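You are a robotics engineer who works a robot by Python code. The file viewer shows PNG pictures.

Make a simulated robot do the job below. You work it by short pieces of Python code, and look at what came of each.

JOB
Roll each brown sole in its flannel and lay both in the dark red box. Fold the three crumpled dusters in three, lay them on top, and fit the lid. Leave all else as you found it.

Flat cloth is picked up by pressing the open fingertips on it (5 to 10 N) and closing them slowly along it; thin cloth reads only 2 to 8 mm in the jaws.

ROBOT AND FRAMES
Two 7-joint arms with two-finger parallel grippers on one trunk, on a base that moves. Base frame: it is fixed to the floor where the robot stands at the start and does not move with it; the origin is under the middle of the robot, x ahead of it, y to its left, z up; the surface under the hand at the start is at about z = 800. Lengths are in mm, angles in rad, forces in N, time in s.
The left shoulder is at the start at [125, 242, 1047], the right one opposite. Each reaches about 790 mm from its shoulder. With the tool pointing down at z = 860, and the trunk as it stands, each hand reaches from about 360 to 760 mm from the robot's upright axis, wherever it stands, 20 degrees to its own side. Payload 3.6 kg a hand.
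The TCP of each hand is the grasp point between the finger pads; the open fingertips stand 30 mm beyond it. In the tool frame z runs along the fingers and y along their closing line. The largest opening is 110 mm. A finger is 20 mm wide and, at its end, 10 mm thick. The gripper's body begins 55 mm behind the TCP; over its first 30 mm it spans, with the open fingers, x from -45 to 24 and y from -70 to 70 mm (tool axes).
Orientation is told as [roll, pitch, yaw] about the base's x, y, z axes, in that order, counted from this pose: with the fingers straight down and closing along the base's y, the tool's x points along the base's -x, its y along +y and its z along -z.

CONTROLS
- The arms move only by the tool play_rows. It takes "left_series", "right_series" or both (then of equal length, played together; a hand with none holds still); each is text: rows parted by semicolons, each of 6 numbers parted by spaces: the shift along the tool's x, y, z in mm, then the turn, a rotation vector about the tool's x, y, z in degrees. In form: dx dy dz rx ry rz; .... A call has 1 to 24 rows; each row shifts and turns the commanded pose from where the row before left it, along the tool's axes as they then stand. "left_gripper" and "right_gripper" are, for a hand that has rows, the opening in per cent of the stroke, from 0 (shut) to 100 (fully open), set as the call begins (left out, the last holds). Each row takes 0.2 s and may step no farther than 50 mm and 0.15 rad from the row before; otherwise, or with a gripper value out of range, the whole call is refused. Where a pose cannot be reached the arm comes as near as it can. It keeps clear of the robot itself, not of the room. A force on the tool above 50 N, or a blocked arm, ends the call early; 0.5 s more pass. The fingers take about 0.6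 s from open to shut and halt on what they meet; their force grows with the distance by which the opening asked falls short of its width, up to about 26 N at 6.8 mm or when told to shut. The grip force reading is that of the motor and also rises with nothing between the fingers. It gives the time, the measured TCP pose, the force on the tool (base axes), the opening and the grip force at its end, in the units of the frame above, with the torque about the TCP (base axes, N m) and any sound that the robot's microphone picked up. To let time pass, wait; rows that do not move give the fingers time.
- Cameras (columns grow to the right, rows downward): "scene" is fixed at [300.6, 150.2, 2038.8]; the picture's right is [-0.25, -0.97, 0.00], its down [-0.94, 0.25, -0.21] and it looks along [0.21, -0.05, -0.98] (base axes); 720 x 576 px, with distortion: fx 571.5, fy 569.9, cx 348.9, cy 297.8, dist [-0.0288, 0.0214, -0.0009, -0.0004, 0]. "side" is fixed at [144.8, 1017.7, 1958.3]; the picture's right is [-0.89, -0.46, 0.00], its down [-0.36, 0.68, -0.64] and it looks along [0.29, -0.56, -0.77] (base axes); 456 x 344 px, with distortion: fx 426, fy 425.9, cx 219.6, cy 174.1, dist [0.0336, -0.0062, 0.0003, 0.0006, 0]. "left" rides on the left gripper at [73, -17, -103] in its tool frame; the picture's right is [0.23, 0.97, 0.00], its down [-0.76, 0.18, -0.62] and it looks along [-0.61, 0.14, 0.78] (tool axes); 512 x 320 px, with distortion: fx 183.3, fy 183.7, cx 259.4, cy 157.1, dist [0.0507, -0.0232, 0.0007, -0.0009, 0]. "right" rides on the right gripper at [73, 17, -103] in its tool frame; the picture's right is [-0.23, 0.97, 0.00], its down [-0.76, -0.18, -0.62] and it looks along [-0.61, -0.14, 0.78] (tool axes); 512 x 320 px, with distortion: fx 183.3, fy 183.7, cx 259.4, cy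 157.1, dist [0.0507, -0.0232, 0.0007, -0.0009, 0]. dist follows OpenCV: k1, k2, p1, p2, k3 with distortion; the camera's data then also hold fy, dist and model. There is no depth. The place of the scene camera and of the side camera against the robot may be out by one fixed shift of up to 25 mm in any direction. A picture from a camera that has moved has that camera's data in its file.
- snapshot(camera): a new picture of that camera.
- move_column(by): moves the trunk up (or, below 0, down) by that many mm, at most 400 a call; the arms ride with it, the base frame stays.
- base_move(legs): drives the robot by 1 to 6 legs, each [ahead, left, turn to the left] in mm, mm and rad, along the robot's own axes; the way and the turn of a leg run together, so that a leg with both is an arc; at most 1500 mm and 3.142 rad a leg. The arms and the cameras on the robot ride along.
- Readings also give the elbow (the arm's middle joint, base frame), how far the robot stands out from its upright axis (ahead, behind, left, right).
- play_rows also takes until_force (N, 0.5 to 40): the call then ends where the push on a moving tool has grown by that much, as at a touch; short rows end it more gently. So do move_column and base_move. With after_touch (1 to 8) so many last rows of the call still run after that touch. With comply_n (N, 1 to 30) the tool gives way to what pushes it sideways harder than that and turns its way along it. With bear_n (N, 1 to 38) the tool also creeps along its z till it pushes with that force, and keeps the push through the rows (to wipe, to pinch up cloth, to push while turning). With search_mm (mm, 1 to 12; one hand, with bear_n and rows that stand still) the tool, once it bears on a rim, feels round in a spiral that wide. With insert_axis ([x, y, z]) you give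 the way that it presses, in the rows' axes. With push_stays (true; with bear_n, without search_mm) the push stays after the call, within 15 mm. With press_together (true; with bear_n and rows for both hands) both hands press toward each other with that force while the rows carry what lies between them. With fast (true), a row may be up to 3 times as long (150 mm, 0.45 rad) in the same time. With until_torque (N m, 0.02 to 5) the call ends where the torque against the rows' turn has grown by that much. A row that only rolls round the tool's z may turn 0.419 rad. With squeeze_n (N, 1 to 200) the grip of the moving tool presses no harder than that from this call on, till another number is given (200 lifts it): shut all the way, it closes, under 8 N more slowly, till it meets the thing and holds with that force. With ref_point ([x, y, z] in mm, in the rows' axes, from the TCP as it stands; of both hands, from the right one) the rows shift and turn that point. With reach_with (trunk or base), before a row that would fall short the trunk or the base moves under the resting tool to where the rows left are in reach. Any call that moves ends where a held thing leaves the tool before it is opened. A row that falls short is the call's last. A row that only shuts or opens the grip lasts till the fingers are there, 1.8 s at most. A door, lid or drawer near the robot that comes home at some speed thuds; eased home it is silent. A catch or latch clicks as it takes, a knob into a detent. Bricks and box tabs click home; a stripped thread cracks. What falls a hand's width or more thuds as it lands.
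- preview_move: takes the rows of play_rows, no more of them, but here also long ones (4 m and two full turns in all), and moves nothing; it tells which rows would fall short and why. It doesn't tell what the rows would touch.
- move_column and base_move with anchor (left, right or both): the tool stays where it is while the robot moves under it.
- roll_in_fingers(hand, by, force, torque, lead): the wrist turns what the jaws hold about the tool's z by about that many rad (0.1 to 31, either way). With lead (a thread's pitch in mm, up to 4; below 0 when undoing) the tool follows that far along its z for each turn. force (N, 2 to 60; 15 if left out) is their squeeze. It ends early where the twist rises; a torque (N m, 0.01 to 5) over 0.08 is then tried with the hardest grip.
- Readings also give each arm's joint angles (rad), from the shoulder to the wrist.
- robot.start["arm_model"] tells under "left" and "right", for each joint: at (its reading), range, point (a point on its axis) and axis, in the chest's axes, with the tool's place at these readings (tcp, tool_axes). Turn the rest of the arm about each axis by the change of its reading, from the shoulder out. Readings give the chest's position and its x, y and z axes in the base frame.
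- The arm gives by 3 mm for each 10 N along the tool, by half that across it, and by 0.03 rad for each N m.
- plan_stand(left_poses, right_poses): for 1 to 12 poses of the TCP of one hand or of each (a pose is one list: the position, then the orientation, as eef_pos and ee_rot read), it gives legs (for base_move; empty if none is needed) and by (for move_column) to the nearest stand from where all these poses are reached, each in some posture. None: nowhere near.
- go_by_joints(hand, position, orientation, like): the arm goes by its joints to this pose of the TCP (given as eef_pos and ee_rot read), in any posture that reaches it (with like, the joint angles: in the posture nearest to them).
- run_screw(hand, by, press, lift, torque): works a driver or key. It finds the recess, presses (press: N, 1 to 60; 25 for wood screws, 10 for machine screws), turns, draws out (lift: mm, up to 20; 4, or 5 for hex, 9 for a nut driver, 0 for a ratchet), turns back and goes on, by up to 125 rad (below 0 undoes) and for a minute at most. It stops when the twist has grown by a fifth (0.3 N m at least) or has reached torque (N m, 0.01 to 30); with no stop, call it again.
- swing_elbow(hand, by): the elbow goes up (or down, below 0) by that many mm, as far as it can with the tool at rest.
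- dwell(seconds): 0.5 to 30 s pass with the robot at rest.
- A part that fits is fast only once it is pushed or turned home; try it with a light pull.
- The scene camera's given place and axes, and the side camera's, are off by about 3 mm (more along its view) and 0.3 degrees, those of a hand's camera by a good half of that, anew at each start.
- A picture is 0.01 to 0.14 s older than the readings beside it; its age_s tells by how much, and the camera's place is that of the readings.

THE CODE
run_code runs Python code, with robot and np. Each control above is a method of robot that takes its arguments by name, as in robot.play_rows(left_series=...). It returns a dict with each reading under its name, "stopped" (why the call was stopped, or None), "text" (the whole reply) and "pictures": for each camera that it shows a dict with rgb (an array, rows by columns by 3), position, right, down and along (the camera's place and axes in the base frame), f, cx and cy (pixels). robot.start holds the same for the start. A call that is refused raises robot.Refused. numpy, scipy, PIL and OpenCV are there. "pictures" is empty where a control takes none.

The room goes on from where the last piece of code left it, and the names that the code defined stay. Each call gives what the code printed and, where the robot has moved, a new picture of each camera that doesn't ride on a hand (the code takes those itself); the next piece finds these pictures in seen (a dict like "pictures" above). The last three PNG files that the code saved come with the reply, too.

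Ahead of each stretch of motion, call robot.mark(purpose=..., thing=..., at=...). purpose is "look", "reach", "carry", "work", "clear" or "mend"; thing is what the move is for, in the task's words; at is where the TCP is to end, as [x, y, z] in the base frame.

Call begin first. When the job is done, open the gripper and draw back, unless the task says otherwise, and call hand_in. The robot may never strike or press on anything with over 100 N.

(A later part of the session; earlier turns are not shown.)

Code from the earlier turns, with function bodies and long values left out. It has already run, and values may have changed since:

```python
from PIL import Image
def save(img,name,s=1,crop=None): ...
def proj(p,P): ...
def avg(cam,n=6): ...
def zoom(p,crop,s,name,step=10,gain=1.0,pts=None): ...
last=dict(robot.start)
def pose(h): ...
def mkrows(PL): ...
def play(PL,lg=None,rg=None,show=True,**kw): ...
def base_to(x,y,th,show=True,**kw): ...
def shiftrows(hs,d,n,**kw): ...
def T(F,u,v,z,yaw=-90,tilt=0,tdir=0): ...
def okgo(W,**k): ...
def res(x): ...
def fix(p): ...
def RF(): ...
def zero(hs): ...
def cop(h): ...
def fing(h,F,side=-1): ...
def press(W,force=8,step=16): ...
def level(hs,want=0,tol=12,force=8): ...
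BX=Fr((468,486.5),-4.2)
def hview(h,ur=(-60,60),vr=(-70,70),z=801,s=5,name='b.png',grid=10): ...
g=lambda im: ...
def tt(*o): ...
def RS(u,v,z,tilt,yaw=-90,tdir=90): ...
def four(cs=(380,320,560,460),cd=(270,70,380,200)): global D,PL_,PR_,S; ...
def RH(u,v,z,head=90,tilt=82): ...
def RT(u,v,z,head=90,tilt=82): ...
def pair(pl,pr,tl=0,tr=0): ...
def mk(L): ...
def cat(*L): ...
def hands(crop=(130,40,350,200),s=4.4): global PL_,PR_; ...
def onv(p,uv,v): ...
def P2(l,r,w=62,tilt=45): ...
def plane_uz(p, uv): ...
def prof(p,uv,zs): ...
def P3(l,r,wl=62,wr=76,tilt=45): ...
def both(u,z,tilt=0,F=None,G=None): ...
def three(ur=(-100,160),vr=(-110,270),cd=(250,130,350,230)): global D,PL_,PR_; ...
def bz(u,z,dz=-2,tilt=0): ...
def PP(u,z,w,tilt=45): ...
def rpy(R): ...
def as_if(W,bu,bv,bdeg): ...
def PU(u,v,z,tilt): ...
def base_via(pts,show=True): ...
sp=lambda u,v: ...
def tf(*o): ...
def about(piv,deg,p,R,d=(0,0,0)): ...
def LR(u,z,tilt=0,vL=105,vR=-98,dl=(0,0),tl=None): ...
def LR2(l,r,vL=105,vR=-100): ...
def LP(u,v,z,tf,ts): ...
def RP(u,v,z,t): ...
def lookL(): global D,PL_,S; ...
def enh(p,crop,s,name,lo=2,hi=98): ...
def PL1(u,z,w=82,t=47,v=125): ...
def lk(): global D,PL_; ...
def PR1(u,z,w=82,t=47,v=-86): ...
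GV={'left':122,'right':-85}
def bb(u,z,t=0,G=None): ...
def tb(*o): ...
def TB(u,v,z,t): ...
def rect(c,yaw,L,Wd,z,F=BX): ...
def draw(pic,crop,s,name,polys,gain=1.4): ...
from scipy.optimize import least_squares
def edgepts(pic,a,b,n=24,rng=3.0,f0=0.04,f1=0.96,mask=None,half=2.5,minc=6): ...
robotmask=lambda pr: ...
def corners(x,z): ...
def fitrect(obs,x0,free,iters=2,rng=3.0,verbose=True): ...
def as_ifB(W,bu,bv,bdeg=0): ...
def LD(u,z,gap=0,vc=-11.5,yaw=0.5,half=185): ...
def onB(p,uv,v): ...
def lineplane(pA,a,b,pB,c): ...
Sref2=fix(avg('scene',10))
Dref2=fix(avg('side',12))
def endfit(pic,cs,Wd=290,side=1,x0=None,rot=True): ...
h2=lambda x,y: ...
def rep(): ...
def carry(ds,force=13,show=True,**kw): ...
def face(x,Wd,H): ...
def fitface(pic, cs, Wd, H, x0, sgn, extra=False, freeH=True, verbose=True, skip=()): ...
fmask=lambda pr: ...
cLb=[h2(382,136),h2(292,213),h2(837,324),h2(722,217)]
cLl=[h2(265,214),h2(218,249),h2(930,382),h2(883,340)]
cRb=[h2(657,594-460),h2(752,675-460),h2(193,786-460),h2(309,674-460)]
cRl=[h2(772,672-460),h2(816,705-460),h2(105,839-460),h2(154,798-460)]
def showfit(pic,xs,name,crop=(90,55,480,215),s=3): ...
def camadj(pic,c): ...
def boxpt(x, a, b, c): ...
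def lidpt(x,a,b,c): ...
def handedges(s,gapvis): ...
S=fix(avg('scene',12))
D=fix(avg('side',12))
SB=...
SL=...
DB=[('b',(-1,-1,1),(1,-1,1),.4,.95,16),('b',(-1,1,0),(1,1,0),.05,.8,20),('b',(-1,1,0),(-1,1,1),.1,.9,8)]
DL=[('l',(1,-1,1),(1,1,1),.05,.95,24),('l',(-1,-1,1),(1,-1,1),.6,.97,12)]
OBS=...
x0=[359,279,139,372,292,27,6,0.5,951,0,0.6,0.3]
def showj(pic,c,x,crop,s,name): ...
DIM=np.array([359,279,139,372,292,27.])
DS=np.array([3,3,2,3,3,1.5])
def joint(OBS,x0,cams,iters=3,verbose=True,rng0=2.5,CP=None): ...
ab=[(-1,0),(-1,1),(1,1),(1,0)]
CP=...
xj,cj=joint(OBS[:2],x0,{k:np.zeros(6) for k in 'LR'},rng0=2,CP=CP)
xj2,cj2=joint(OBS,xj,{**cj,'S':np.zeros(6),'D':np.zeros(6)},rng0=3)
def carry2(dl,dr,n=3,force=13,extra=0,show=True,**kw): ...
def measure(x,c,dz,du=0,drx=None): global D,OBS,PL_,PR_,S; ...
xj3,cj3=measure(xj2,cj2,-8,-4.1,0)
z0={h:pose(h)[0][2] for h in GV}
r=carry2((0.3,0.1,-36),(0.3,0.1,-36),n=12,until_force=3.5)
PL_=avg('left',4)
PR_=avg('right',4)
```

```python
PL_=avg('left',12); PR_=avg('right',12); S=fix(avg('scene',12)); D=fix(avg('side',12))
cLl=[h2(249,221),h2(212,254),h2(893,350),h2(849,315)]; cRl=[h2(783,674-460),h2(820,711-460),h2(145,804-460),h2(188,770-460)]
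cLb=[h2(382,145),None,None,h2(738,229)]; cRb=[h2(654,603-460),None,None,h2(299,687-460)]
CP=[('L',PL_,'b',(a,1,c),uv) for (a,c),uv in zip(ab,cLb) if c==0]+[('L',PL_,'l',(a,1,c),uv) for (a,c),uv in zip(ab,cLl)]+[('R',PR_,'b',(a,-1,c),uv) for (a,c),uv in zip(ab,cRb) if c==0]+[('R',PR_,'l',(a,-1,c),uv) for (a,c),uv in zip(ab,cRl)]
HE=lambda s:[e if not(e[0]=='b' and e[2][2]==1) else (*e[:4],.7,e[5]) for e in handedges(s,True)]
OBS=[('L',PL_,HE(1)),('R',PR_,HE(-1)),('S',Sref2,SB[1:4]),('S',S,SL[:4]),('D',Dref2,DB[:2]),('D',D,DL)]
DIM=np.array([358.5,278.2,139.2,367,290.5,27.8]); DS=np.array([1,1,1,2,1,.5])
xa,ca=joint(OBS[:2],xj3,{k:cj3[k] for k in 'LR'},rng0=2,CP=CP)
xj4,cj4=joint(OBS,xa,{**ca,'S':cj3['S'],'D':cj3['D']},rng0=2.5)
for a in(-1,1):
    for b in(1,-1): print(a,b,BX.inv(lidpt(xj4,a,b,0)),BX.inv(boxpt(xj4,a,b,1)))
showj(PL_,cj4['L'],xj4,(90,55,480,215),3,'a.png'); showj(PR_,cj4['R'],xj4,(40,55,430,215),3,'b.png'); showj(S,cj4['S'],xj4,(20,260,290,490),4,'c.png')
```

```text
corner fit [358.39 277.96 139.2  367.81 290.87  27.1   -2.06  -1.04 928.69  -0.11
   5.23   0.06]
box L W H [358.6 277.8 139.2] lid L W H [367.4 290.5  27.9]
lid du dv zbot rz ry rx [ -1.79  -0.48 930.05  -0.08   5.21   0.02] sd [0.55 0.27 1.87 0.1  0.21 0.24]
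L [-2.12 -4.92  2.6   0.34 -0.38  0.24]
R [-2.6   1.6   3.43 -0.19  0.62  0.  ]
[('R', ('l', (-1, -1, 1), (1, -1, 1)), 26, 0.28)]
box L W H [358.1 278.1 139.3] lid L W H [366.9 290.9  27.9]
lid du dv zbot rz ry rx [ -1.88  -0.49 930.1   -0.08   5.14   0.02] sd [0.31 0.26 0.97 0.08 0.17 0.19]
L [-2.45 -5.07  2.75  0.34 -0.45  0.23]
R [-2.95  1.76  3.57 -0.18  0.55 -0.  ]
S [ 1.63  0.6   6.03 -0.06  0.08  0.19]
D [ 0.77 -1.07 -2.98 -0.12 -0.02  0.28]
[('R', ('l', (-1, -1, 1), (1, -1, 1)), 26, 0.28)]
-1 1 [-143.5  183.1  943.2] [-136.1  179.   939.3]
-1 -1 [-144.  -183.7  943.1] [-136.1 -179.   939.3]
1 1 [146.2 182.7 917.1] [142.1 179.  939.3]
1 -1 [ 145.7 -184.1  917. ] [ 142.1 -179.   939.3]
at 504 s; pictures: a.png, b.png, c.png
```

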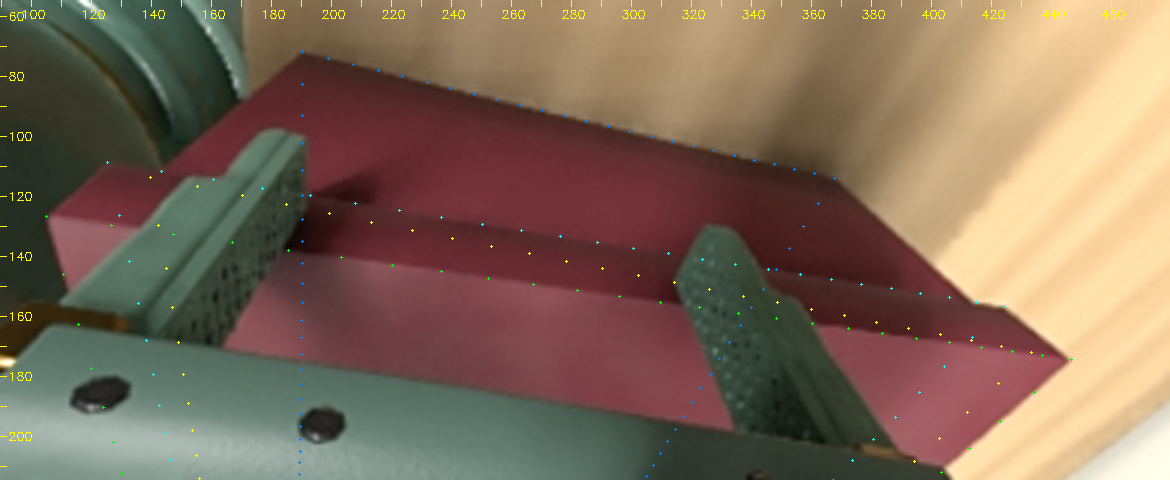

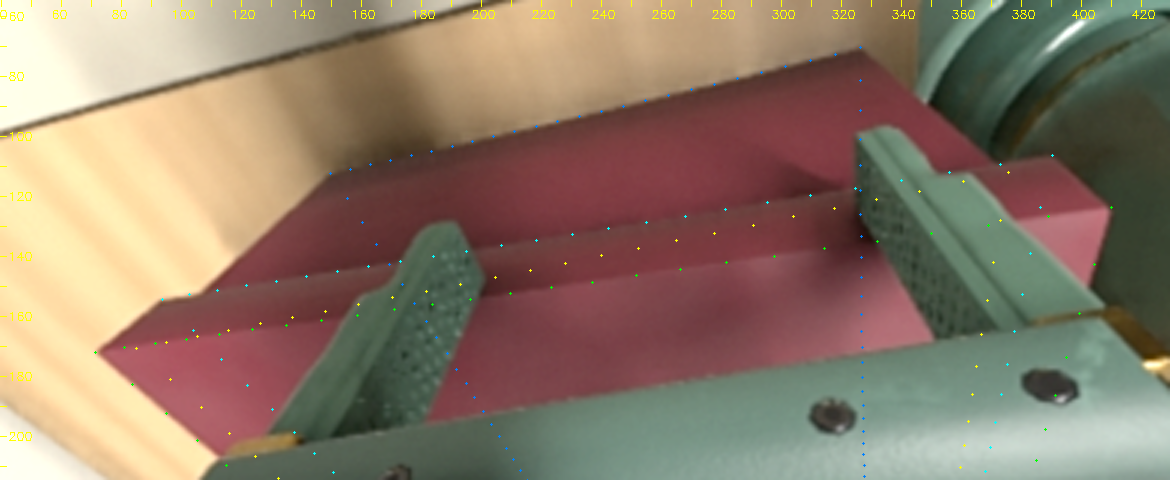

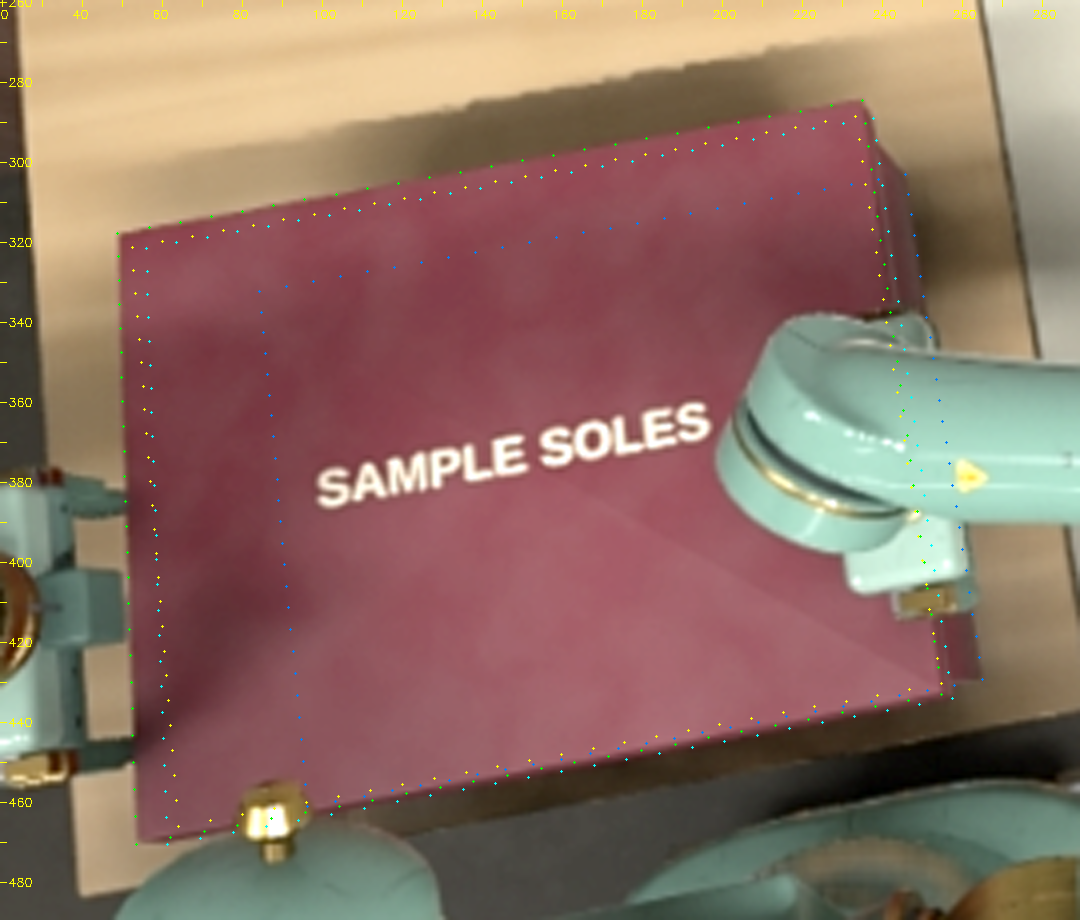

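```python
robot.mark(purpose='carry',thing='lid',at=[float(x) for x in pose('left')[0]+[0,0,-22]])
r=shiftrows(['left','right'],BX.u*1.0+np.array([0,0,-22.]),6,show=False); print(r['stopped']); rep()
print([l for l in r['text'].split('\n') if 'sound' in l or 'heard' in l])
PL_=avg('left',4); PR_=avg('right',4); save(np.vstack([g(PL_['rgb'][:230]),g(PR_['rgb'][:230])]),'a.png',2)
```

```text
None
left [-39.  196.1 922.8] F [-1.3  8.3  4.7] M [ 0.04  0.02 -0.03] yaw -89.99
right [ -35.3 -194.7  923.4] F [-0.5 -7.8  4.1] M [-0.02  0.05  0.04] yaw 90.2
[]
at 506 s; pictures: scene, side, a.png
```

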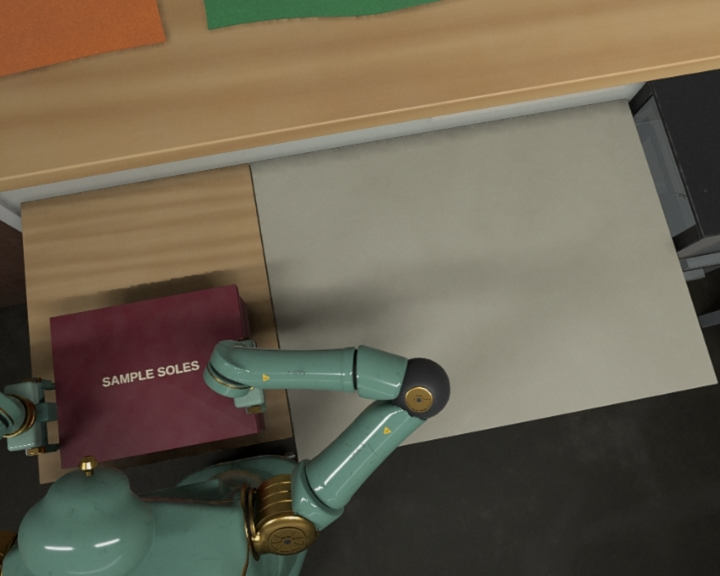

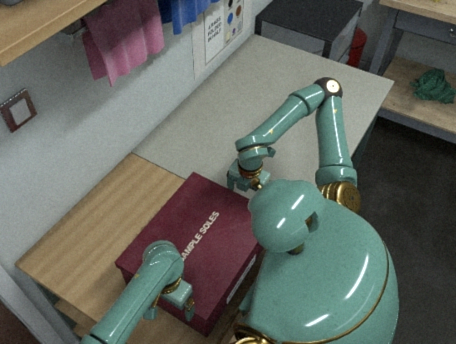

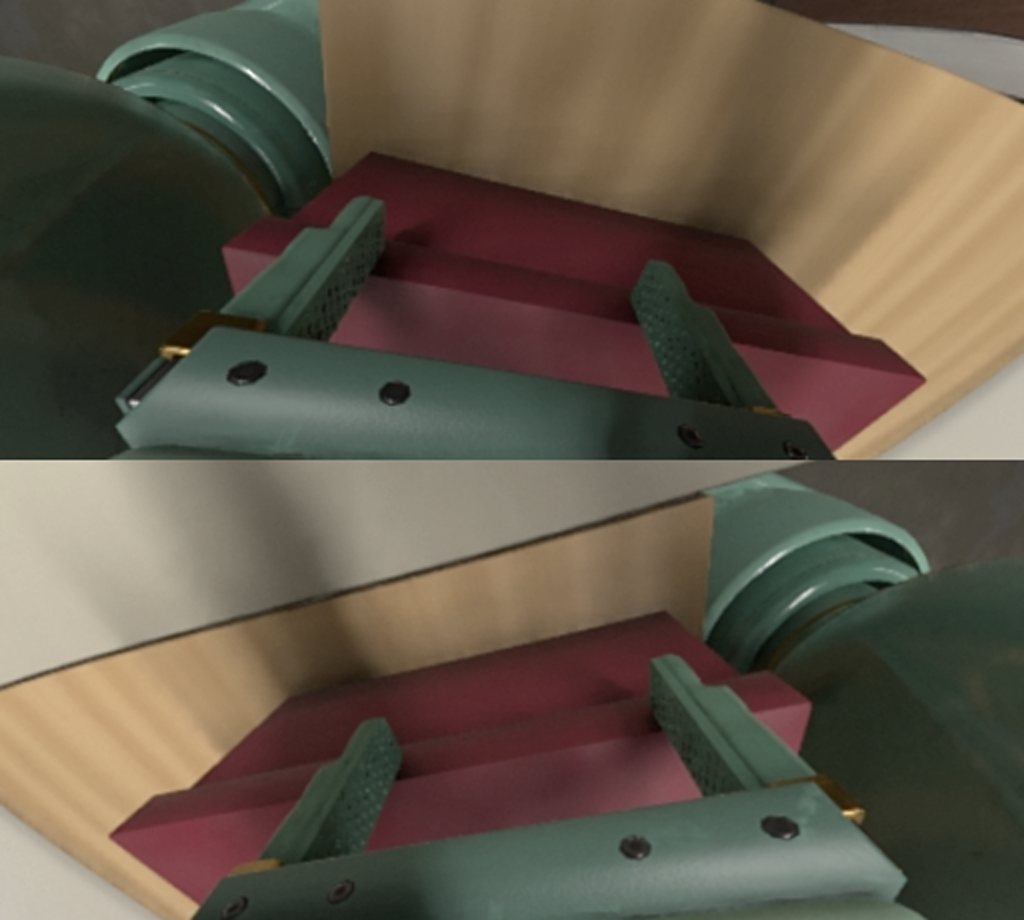

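```python
def meas2(x,c,cLl,cRl,cLb,cRb):
    global PL_,PR_,S,D
    PL_=avg('left',12); PR_=avg('right',12); S=fix(avg('scene',12)); D=fix(avg('side',12))
    CP=[('L',PL_,'b',(a,1,0),uv) for a,uv in zip((-1,1),cLb)]+[('L',PL_,'l',(a,1,k),uv) for (a,k),uv in zip(ab,cLl)]+[('R',PR_,'b',(a,-1,0),uv) for a,uv in zip((-1,1),cRb)]+[('R',PR_,'l',(a,-1,k),uv) for (a,k),uv in zip(ab,cRl)]
    HE=lambda s:[e if not(e[0]=='b' and e[2][2]==1) else (*e[:4],.7,e[5]) for e in handedges(s,True)]
    OBS=[('L',PL_,HE(1)),('R',PR_,HE(-1)),('S',Sref2,SB[1:4]),('S',S,SL[:4]),('D',Dref2,DB[:2]),('D',D,DL)]
    xa,ca=joint(OBS[:2],x,{k:c[k] for k in 'LR'},rng0=2,CP=CP,verbose=False)
    x,c=joint(OBS,xa,{**ca,'S':c['S'],'D':c['D']},rng0=2.5)
    for a in(-1,1):
        for b in(1,-1): print(a,b,BX.inv(lidpt(x,a,b,0)),BX.inv(lidpt(x,a,b,1))[2],BX.inv(boxpt(x,a,b,1)))
    showj(PL_,c['L'],x,(90,55,480,215),3,'a.png'); showj(PR_,c['R'],x,(40,55,430,215),3,'b.png'); showj(S,c['S'],x,(20,260,290,490),4,'c.png')
    return x,c
xj5,cj5=meas2(xj4,cj4,[h2(268,214),h2(221,247),h2(925,380),h2(881,338)],[h2(769,671-460),h2(812,703-460),h2(109,835-460),h2(158,794-460)],[h2(373,152),h2(749,241)],[h2(665,611-460),h2(288,697-460)])
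```

```text
box L W H [358.3 278.1 139. ] lid L W H [367.  290.5  27.9]
lid du dv zbot rz ry rx [  1.4   -0.82 916.57  -0.01   0.05   0.  ] sd [0.27 0.21 0.89 0.07 0.16 0.18]
L [-2.62 -4.88  2.18  0.41 -0.48  0.26]
R [-2.87  1.27  3.18 -0.19  0.58 -0.02]
S [ 0.5   0.29  6.14 -0.05  0.05  0.17]
D [ 0.7  -1.01 -2.55 -0.11 -0.    0.28]
[]
-1 1 [-140.8  182.7  916.7] 944.7 [-136.   179.1  939. ]
-1 -1 [-140.9 -184.3  916.7] 944.6 [-136.  -179.1  939. ]
1 1 [149.7 182.7 916.5] 944.4 [142.  179.1 939. ]
1 -1 [ 149.6 -184.4  916.4] 944.4 [ 142.  -179.1  939. ]
at 506 s; pictures: a.png, b.png, c.png
```

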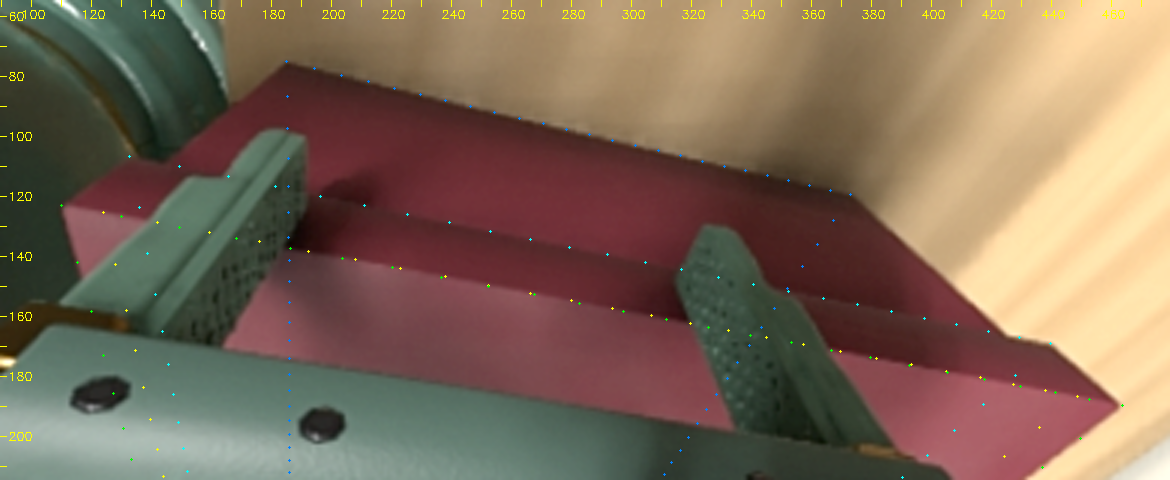

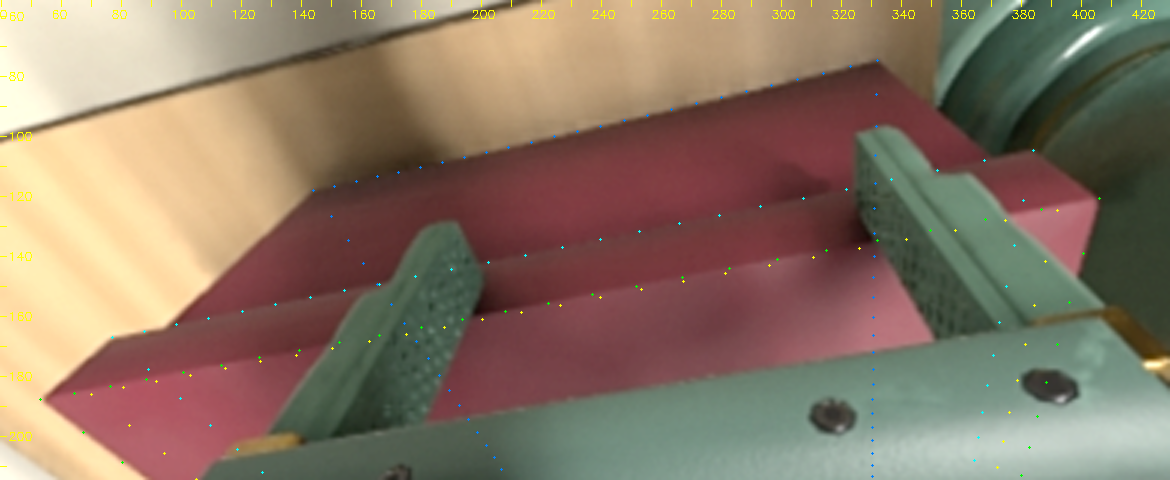

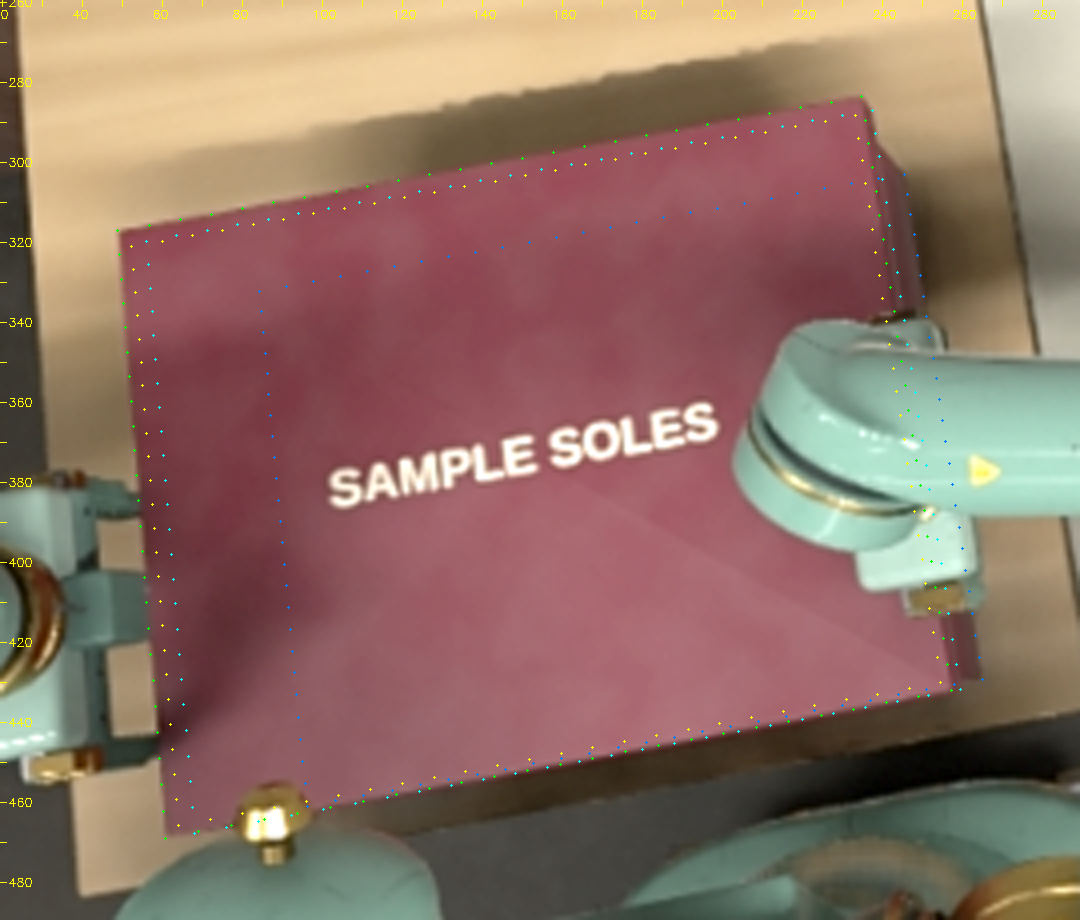

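```python
robot.mark(purpose='work',thing='lid, press home',at=[float(x) for x in pose('left')[0]+[0,0,-1]])
z0={h:pose(h)[0][2] for h in GV}
PLn={}
for h in GV:
    p,R=pose(h); PLn[h]=[(p+np.array([0,0,-d]),R) for d in (0,0,0,1.2,2.4,3.6,3.6)]
r=play(PLn,show=False,bear_n=26,press_together=True,ref_point=[-196,0,20]); print(r['stopped']); rep()
print({h:round(z0[h]-pose(h)[0][2],1) for h in GV}, [k for k in r if k not in last or 'soun' in k], [l for l in r['text'].split('\n') if not l.startswith(('left','right','chest','trunk','robot','stands'))])
```

```text
None
left [-39.4 194.3 921.4] F [-1.2 25.  12.2] M [ 0.18  0.17 -0.06] yaw -89.99
right [ -36.1 -191.9  921.9] F [ -0.6 -22.8  11.6] M [-0.14  0.02  0.07] yaw 90.2
{'left': np.float64(1.4), 'right': np.float64(1.5)} [] ['time: 507.7']
at 508 s; pictures: scene, side
```

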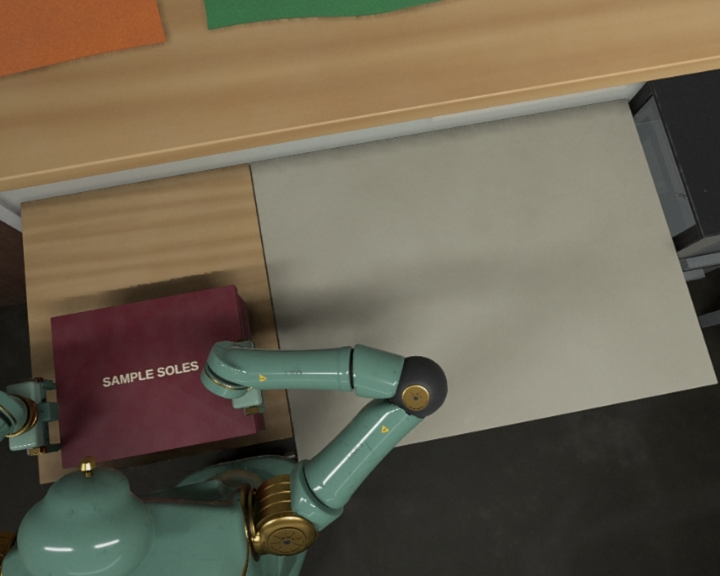

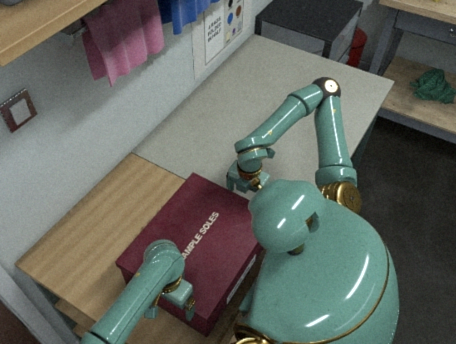

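```python
xj6,cj6=meas2(xj5,cj5,[h2(268,214),h2(221,247),h2(925,380),h2(881,338)],[h2(769,671-460),h2(812,703-460),h2(109,835-460),h2(158,794-460)],[h2(373,152),h2(749,241)],[h2(665,611-460),h2(288,697-460)])
```

```text
box L W H [358.5 277.8 139.3] lid L W H [363.4 290.8  28.1]
lid du dv zbot rz ry rx [  1.21   0.05 915.6   -0.04  -0.    -0.13] sd [0.27 0.2  0.9  0.07 0.16 0.18]
L [-2.04 -4.31  1.9   0.36 -0.38  0.2 ]
R [-2.4   1.34  3.49 -0.23  0.6   0.08]
S [ 1.27  0.62  7.58 -0.08  0.09  0.19]
D [ 0.52 -0.63 -1.83 -0.13  0.03  0.33]
[('R', ('l', (-1, -1, 1), (1, -1, 1)), 28, 0.32)]
-1 1 [-141.1  181.8  915.2] 943.3 [-135.9  179.3  939.3]
-1 -1 [-141.3 -181.5  916. ] 944.1 [-135.9 -179.3  939.3]
1 1 [149.7 181.6 915.2] 943.3 [141.9 179.3 939.3]
1 -1 [ 149.5 -181.7  916. ] 944.1 [ 141.9 -179.3  939.3]
at 508 s; pictures: a.png, b.png, c.png
```

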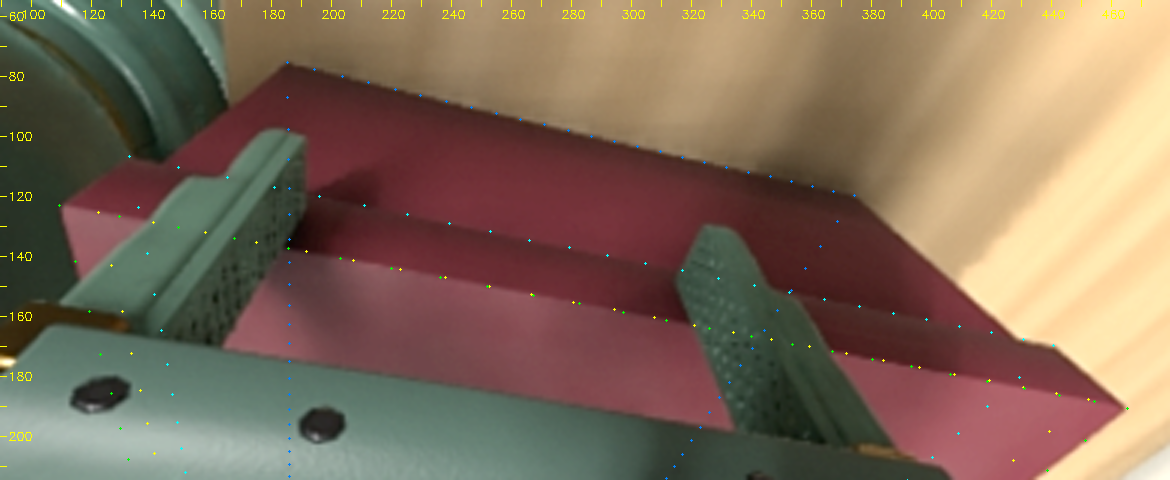

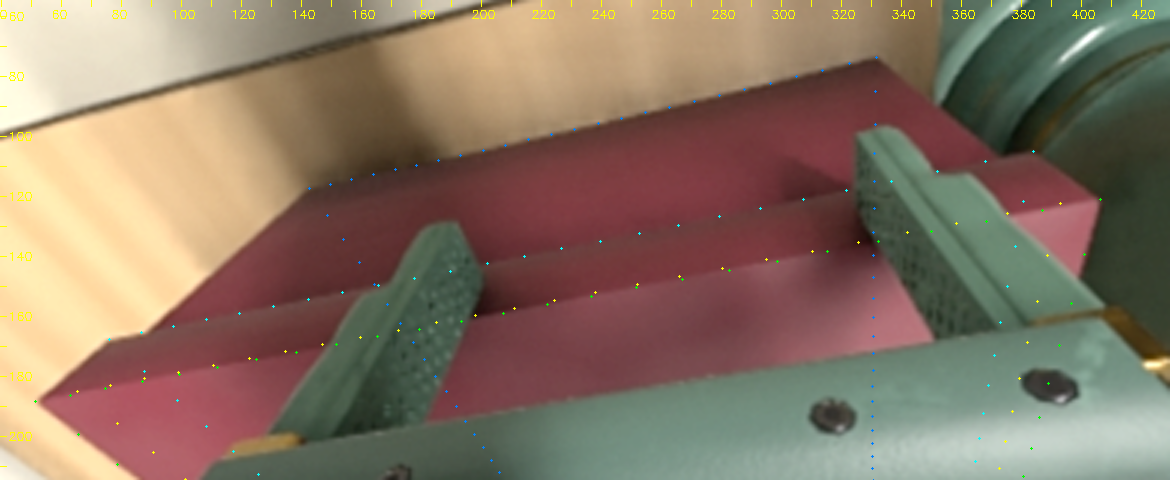

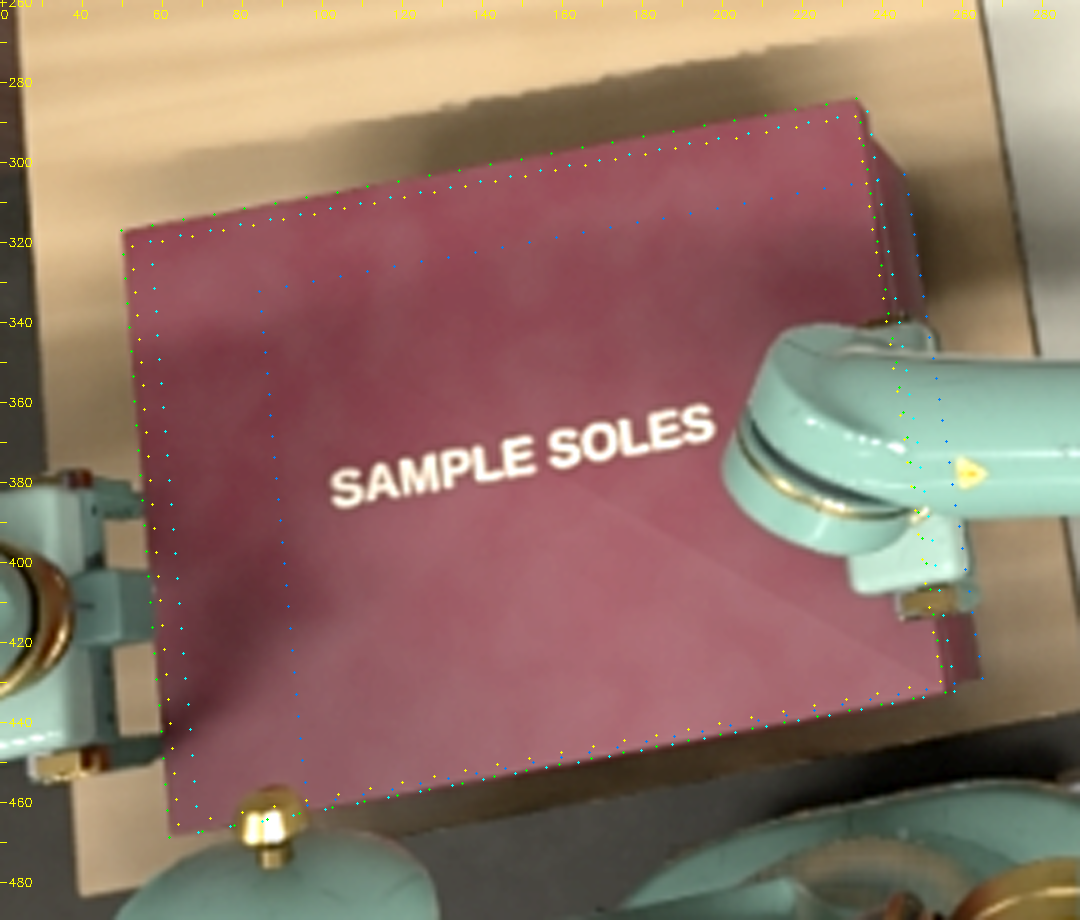

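```python
robot.mark(purpose='work',thing='lid, press home',at=[float(x) for x in BX(3,160,975)])
PLn={}
for h,s in (('left',1),('right',-1)):
    p,R=pose(h); t0=BX.inv(p+R[:,2]*30)
    K=[(0,5,2),(0,12,4),(1,16,14),(5,16,32),(14,10,46),(26,-6,50),(36,-22,46),(40,-28,37)]
    PLn[h]=[(p+BX.u*a+BX.v*b*s+np.array([0,0,c]),R) for a,b,c in K]
r=robot.preview_move(**{h+'_series':'; '.join(v) for h,v in mkrows(PLn).items()}); print(r['text'])
if 'every row' in r['text']:
    r=play(PLn,show=False); print(r['stopped']); rep()
    PL_=avg('left',3); PR_=avg('right',3); save(np.vstack([g(PL_['rgb'][:230]),g(PR_['rgb'][:230])]),'a.png',2)
```

```text
every row is in reach
None
left [  1.  161.9 954.5] F [0.2 0.1 0.3] M [-0.01  0.02 -0.01] yaw -89.99
right [   5.  -159.3  955.6] F [-0.6 -0.1 -0.1] M [ 0.01 -0.07 -0.01] yaw 90.2
at 510 s; pictures: scene, side, a.png
```

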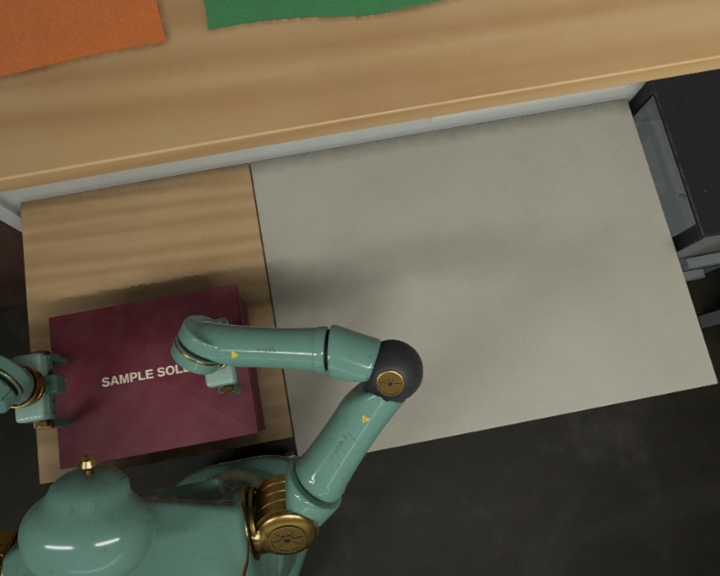

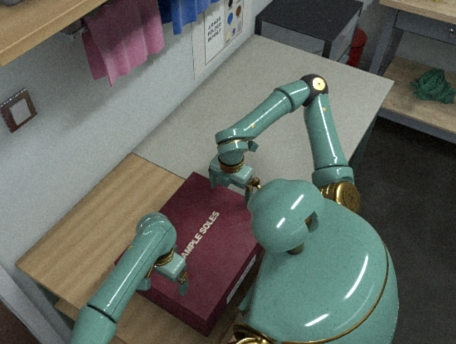

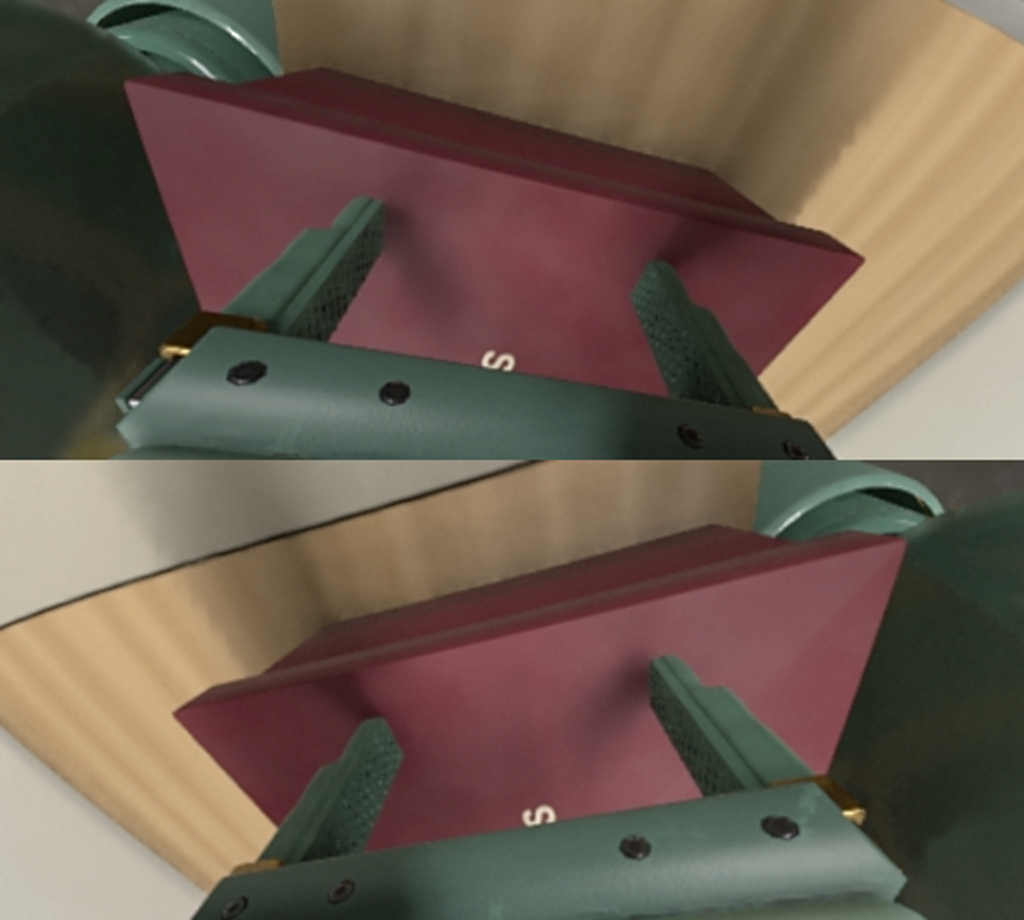

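```python
PLn={}
for h in GV:
    p,R=pose(h); PLn[h]=[(p+np.array([0,0,-d]),R) for d in (4,7,7,7,7,7,7,7)]
r=play(PLn,show=False,bear_n=11); print(r['stopped']); rep()
print([l for l in r['text'].split('\n') if not l.startswith(('left','right','chest','trunk','robot','stands'))])
S=fix(avg('scene',12)); D=fix(avg('side',12))
```

```text
None
left [  0.6 162.2 941.5] F [ 0.5  1.4 10.3] M [-0.04  0.05 -0.01] yaw -89.99
right [   3.9 -159.8  940.5] F [ 0.3 -1.9 10. ] M [0.07 0.11 0.02] yaw 90.2
['time: 511.5']
at 512 s; pictures: scene, side
```

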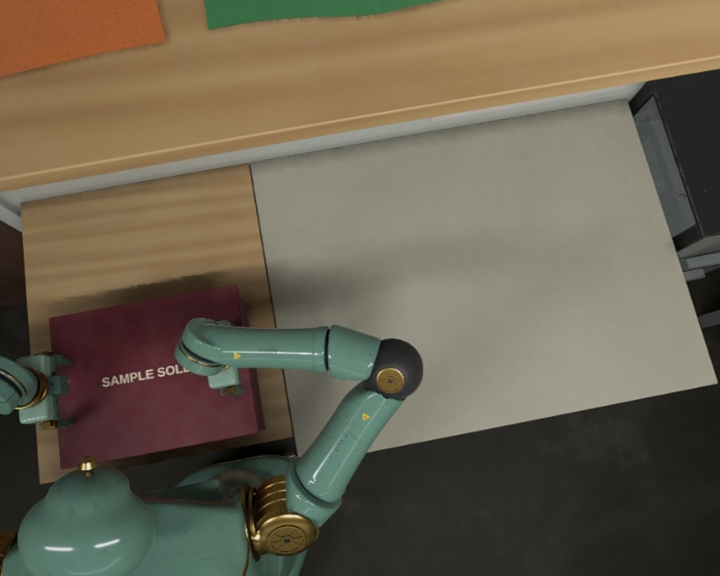

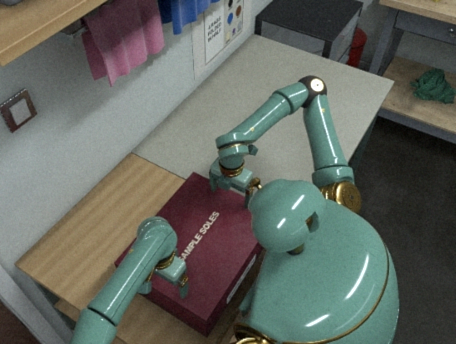

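```python
W={'left':[T(BX,2,164,965),T(BX,10,180,1010,tilt=5)],'right':[T(BX,5,-162,965,yaw=90),T(BX,12,-180,1010,yaw=90,tilt=5)]}
robot.mark(purpose='clear',thing='lid',at=[float(x) for x in BX(-230,180,1040)])
okgo(W,step=22,lg=110,rg=110)
b=BX(-650,14,0); base_to(b[0],b[1],last['robot x, y, heading'][2])
S=fix(avg('scene',12)); D=fix(avg('side',12))
zoom(S,(10,240,310,500),3.4,'a.png',gain=1.4); zoom(D,(80,140,320,344),4.4,'b.png',gain=1.5)
s0=robot.start['pictures']['scene']['rgb']; Image.fromarray(np.hstack([s0,S['rgb']])).save('c.png')
```

```text
5 rows: every row is in reach
t=513.1 stopped=None
 l p=[488.6, 664.7, 1036.0] rpy=[4.8, 0.3, -94.2] F=[0.2, -0.5, -0.4] w=110.0 g=0.0 q=[2.42, 0.78, -1.55, 2.17, 2.75, -2.06, 0.54]
 r p=[464.8, 306.4, 1036.3] rpy=[-5.2, 0.1, 86.1] F=[-0.2, 1.3, 0.2] w=110.0 g=0.1 q=[2.68, 0.87, -1.84, 2.19, -1.64, 1.89, 2.22]
t=515.0 stopped=None
 l p=[244.4, 682.5, 1034.7] rpy=[4.9, 0.2, -94.2] F=[0.1, -0.2, -0.4] w=110.0 g=0.0 q=[2.42, 0.78, -1.54, 2.17, 2.74, -2.06, 0.54]
 r p=[220.8, 324.5, 1035.2] rpy=[-5.0, 0.1, 86.0] F=[-0.2, 1.1, 0.3] w=110.0 g=0.0 q=[2.68, 0.87, -1.84, 2.19, -1.64, 1.89, 2.22]
 base [-178.3, 544.9, -0.066]
at 515 s; pictures: scene, side, a.png, b.png, c.png
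```

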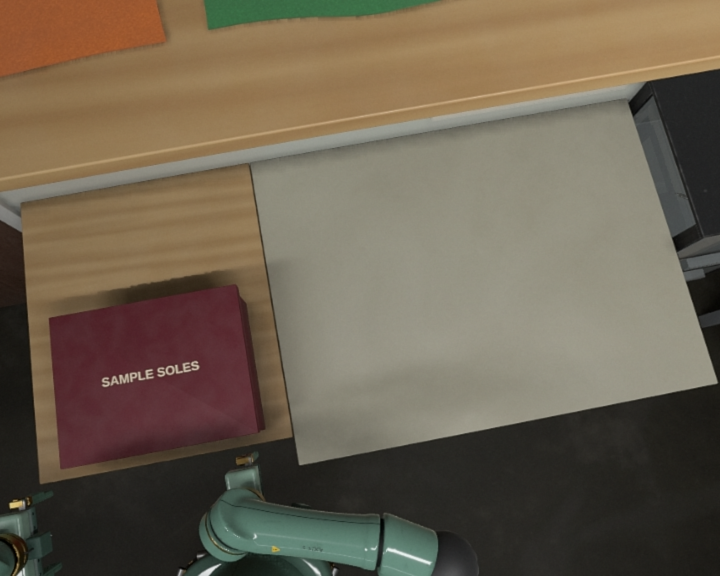

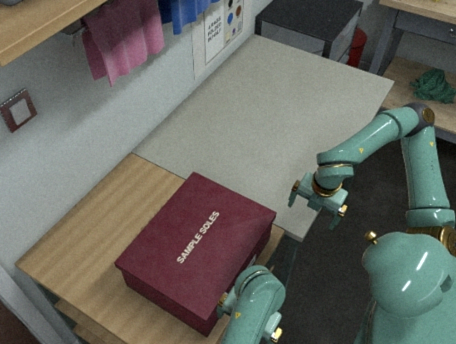

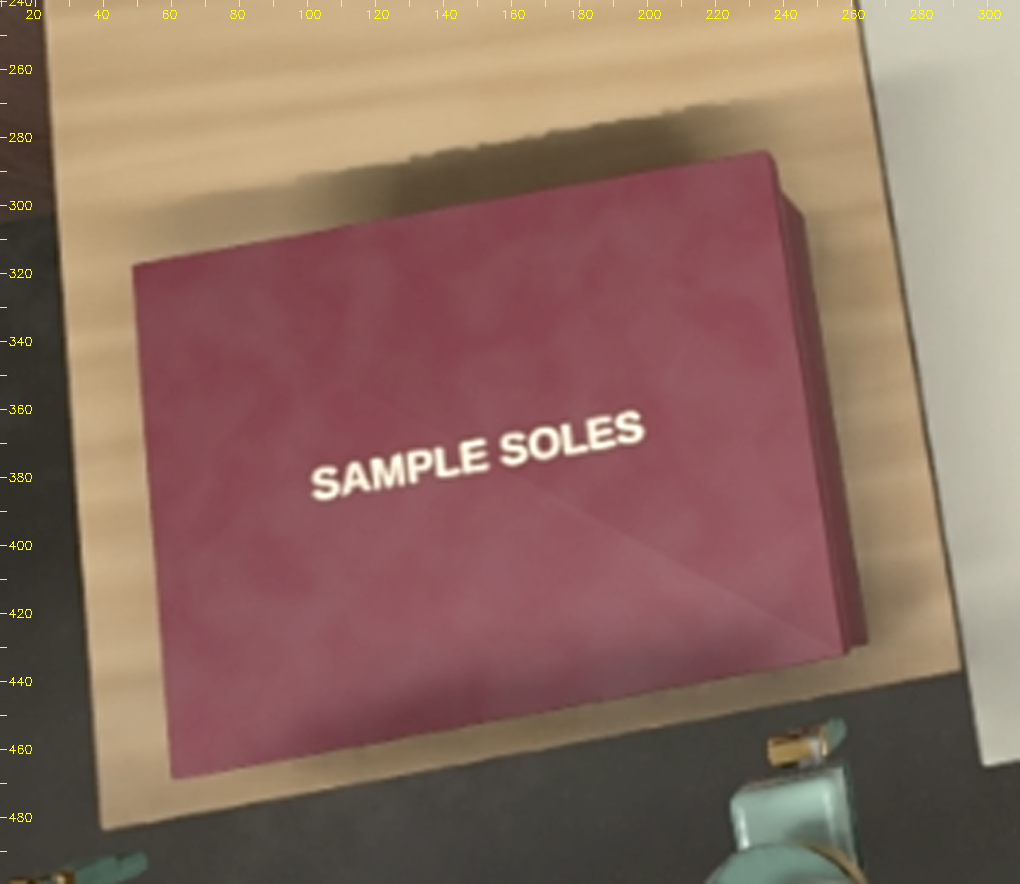

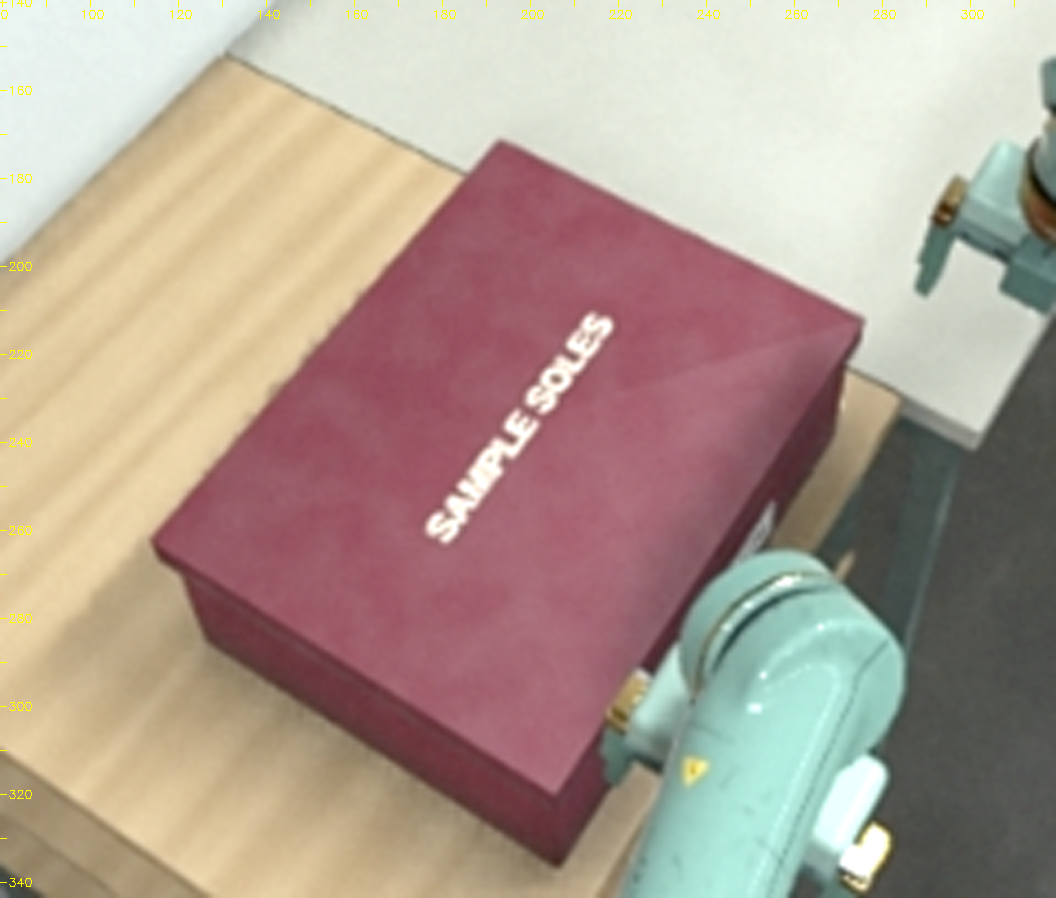

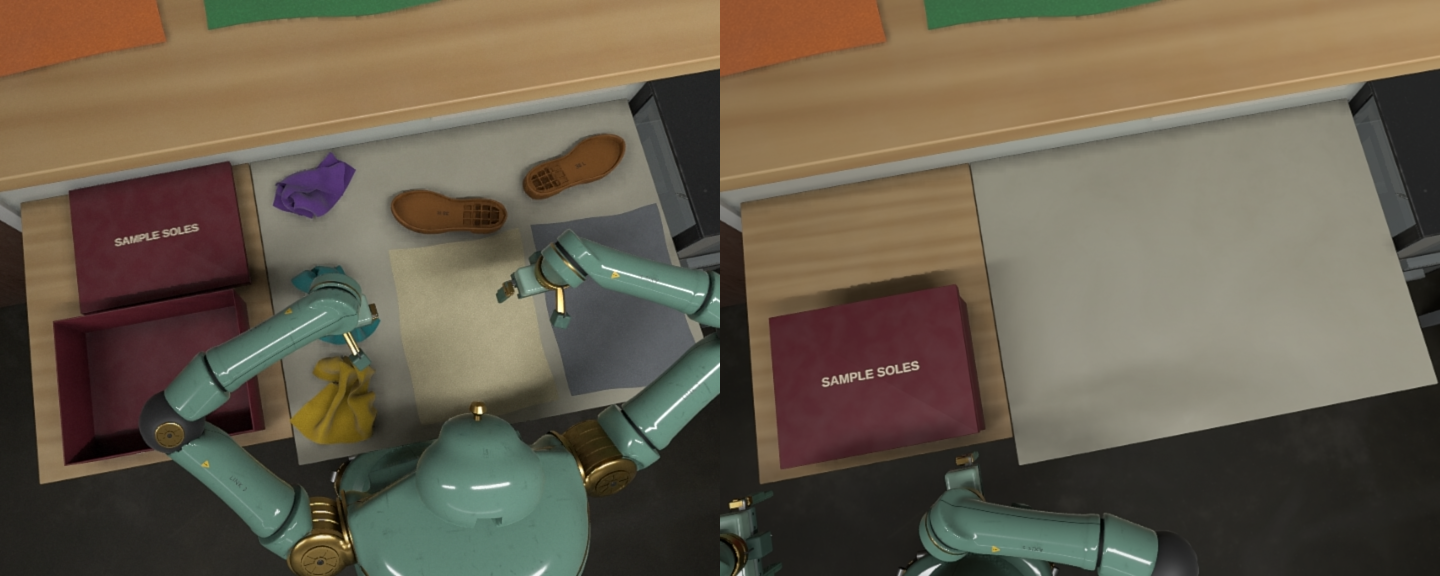

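Request:
hand_in()

```text
Handed in.
```

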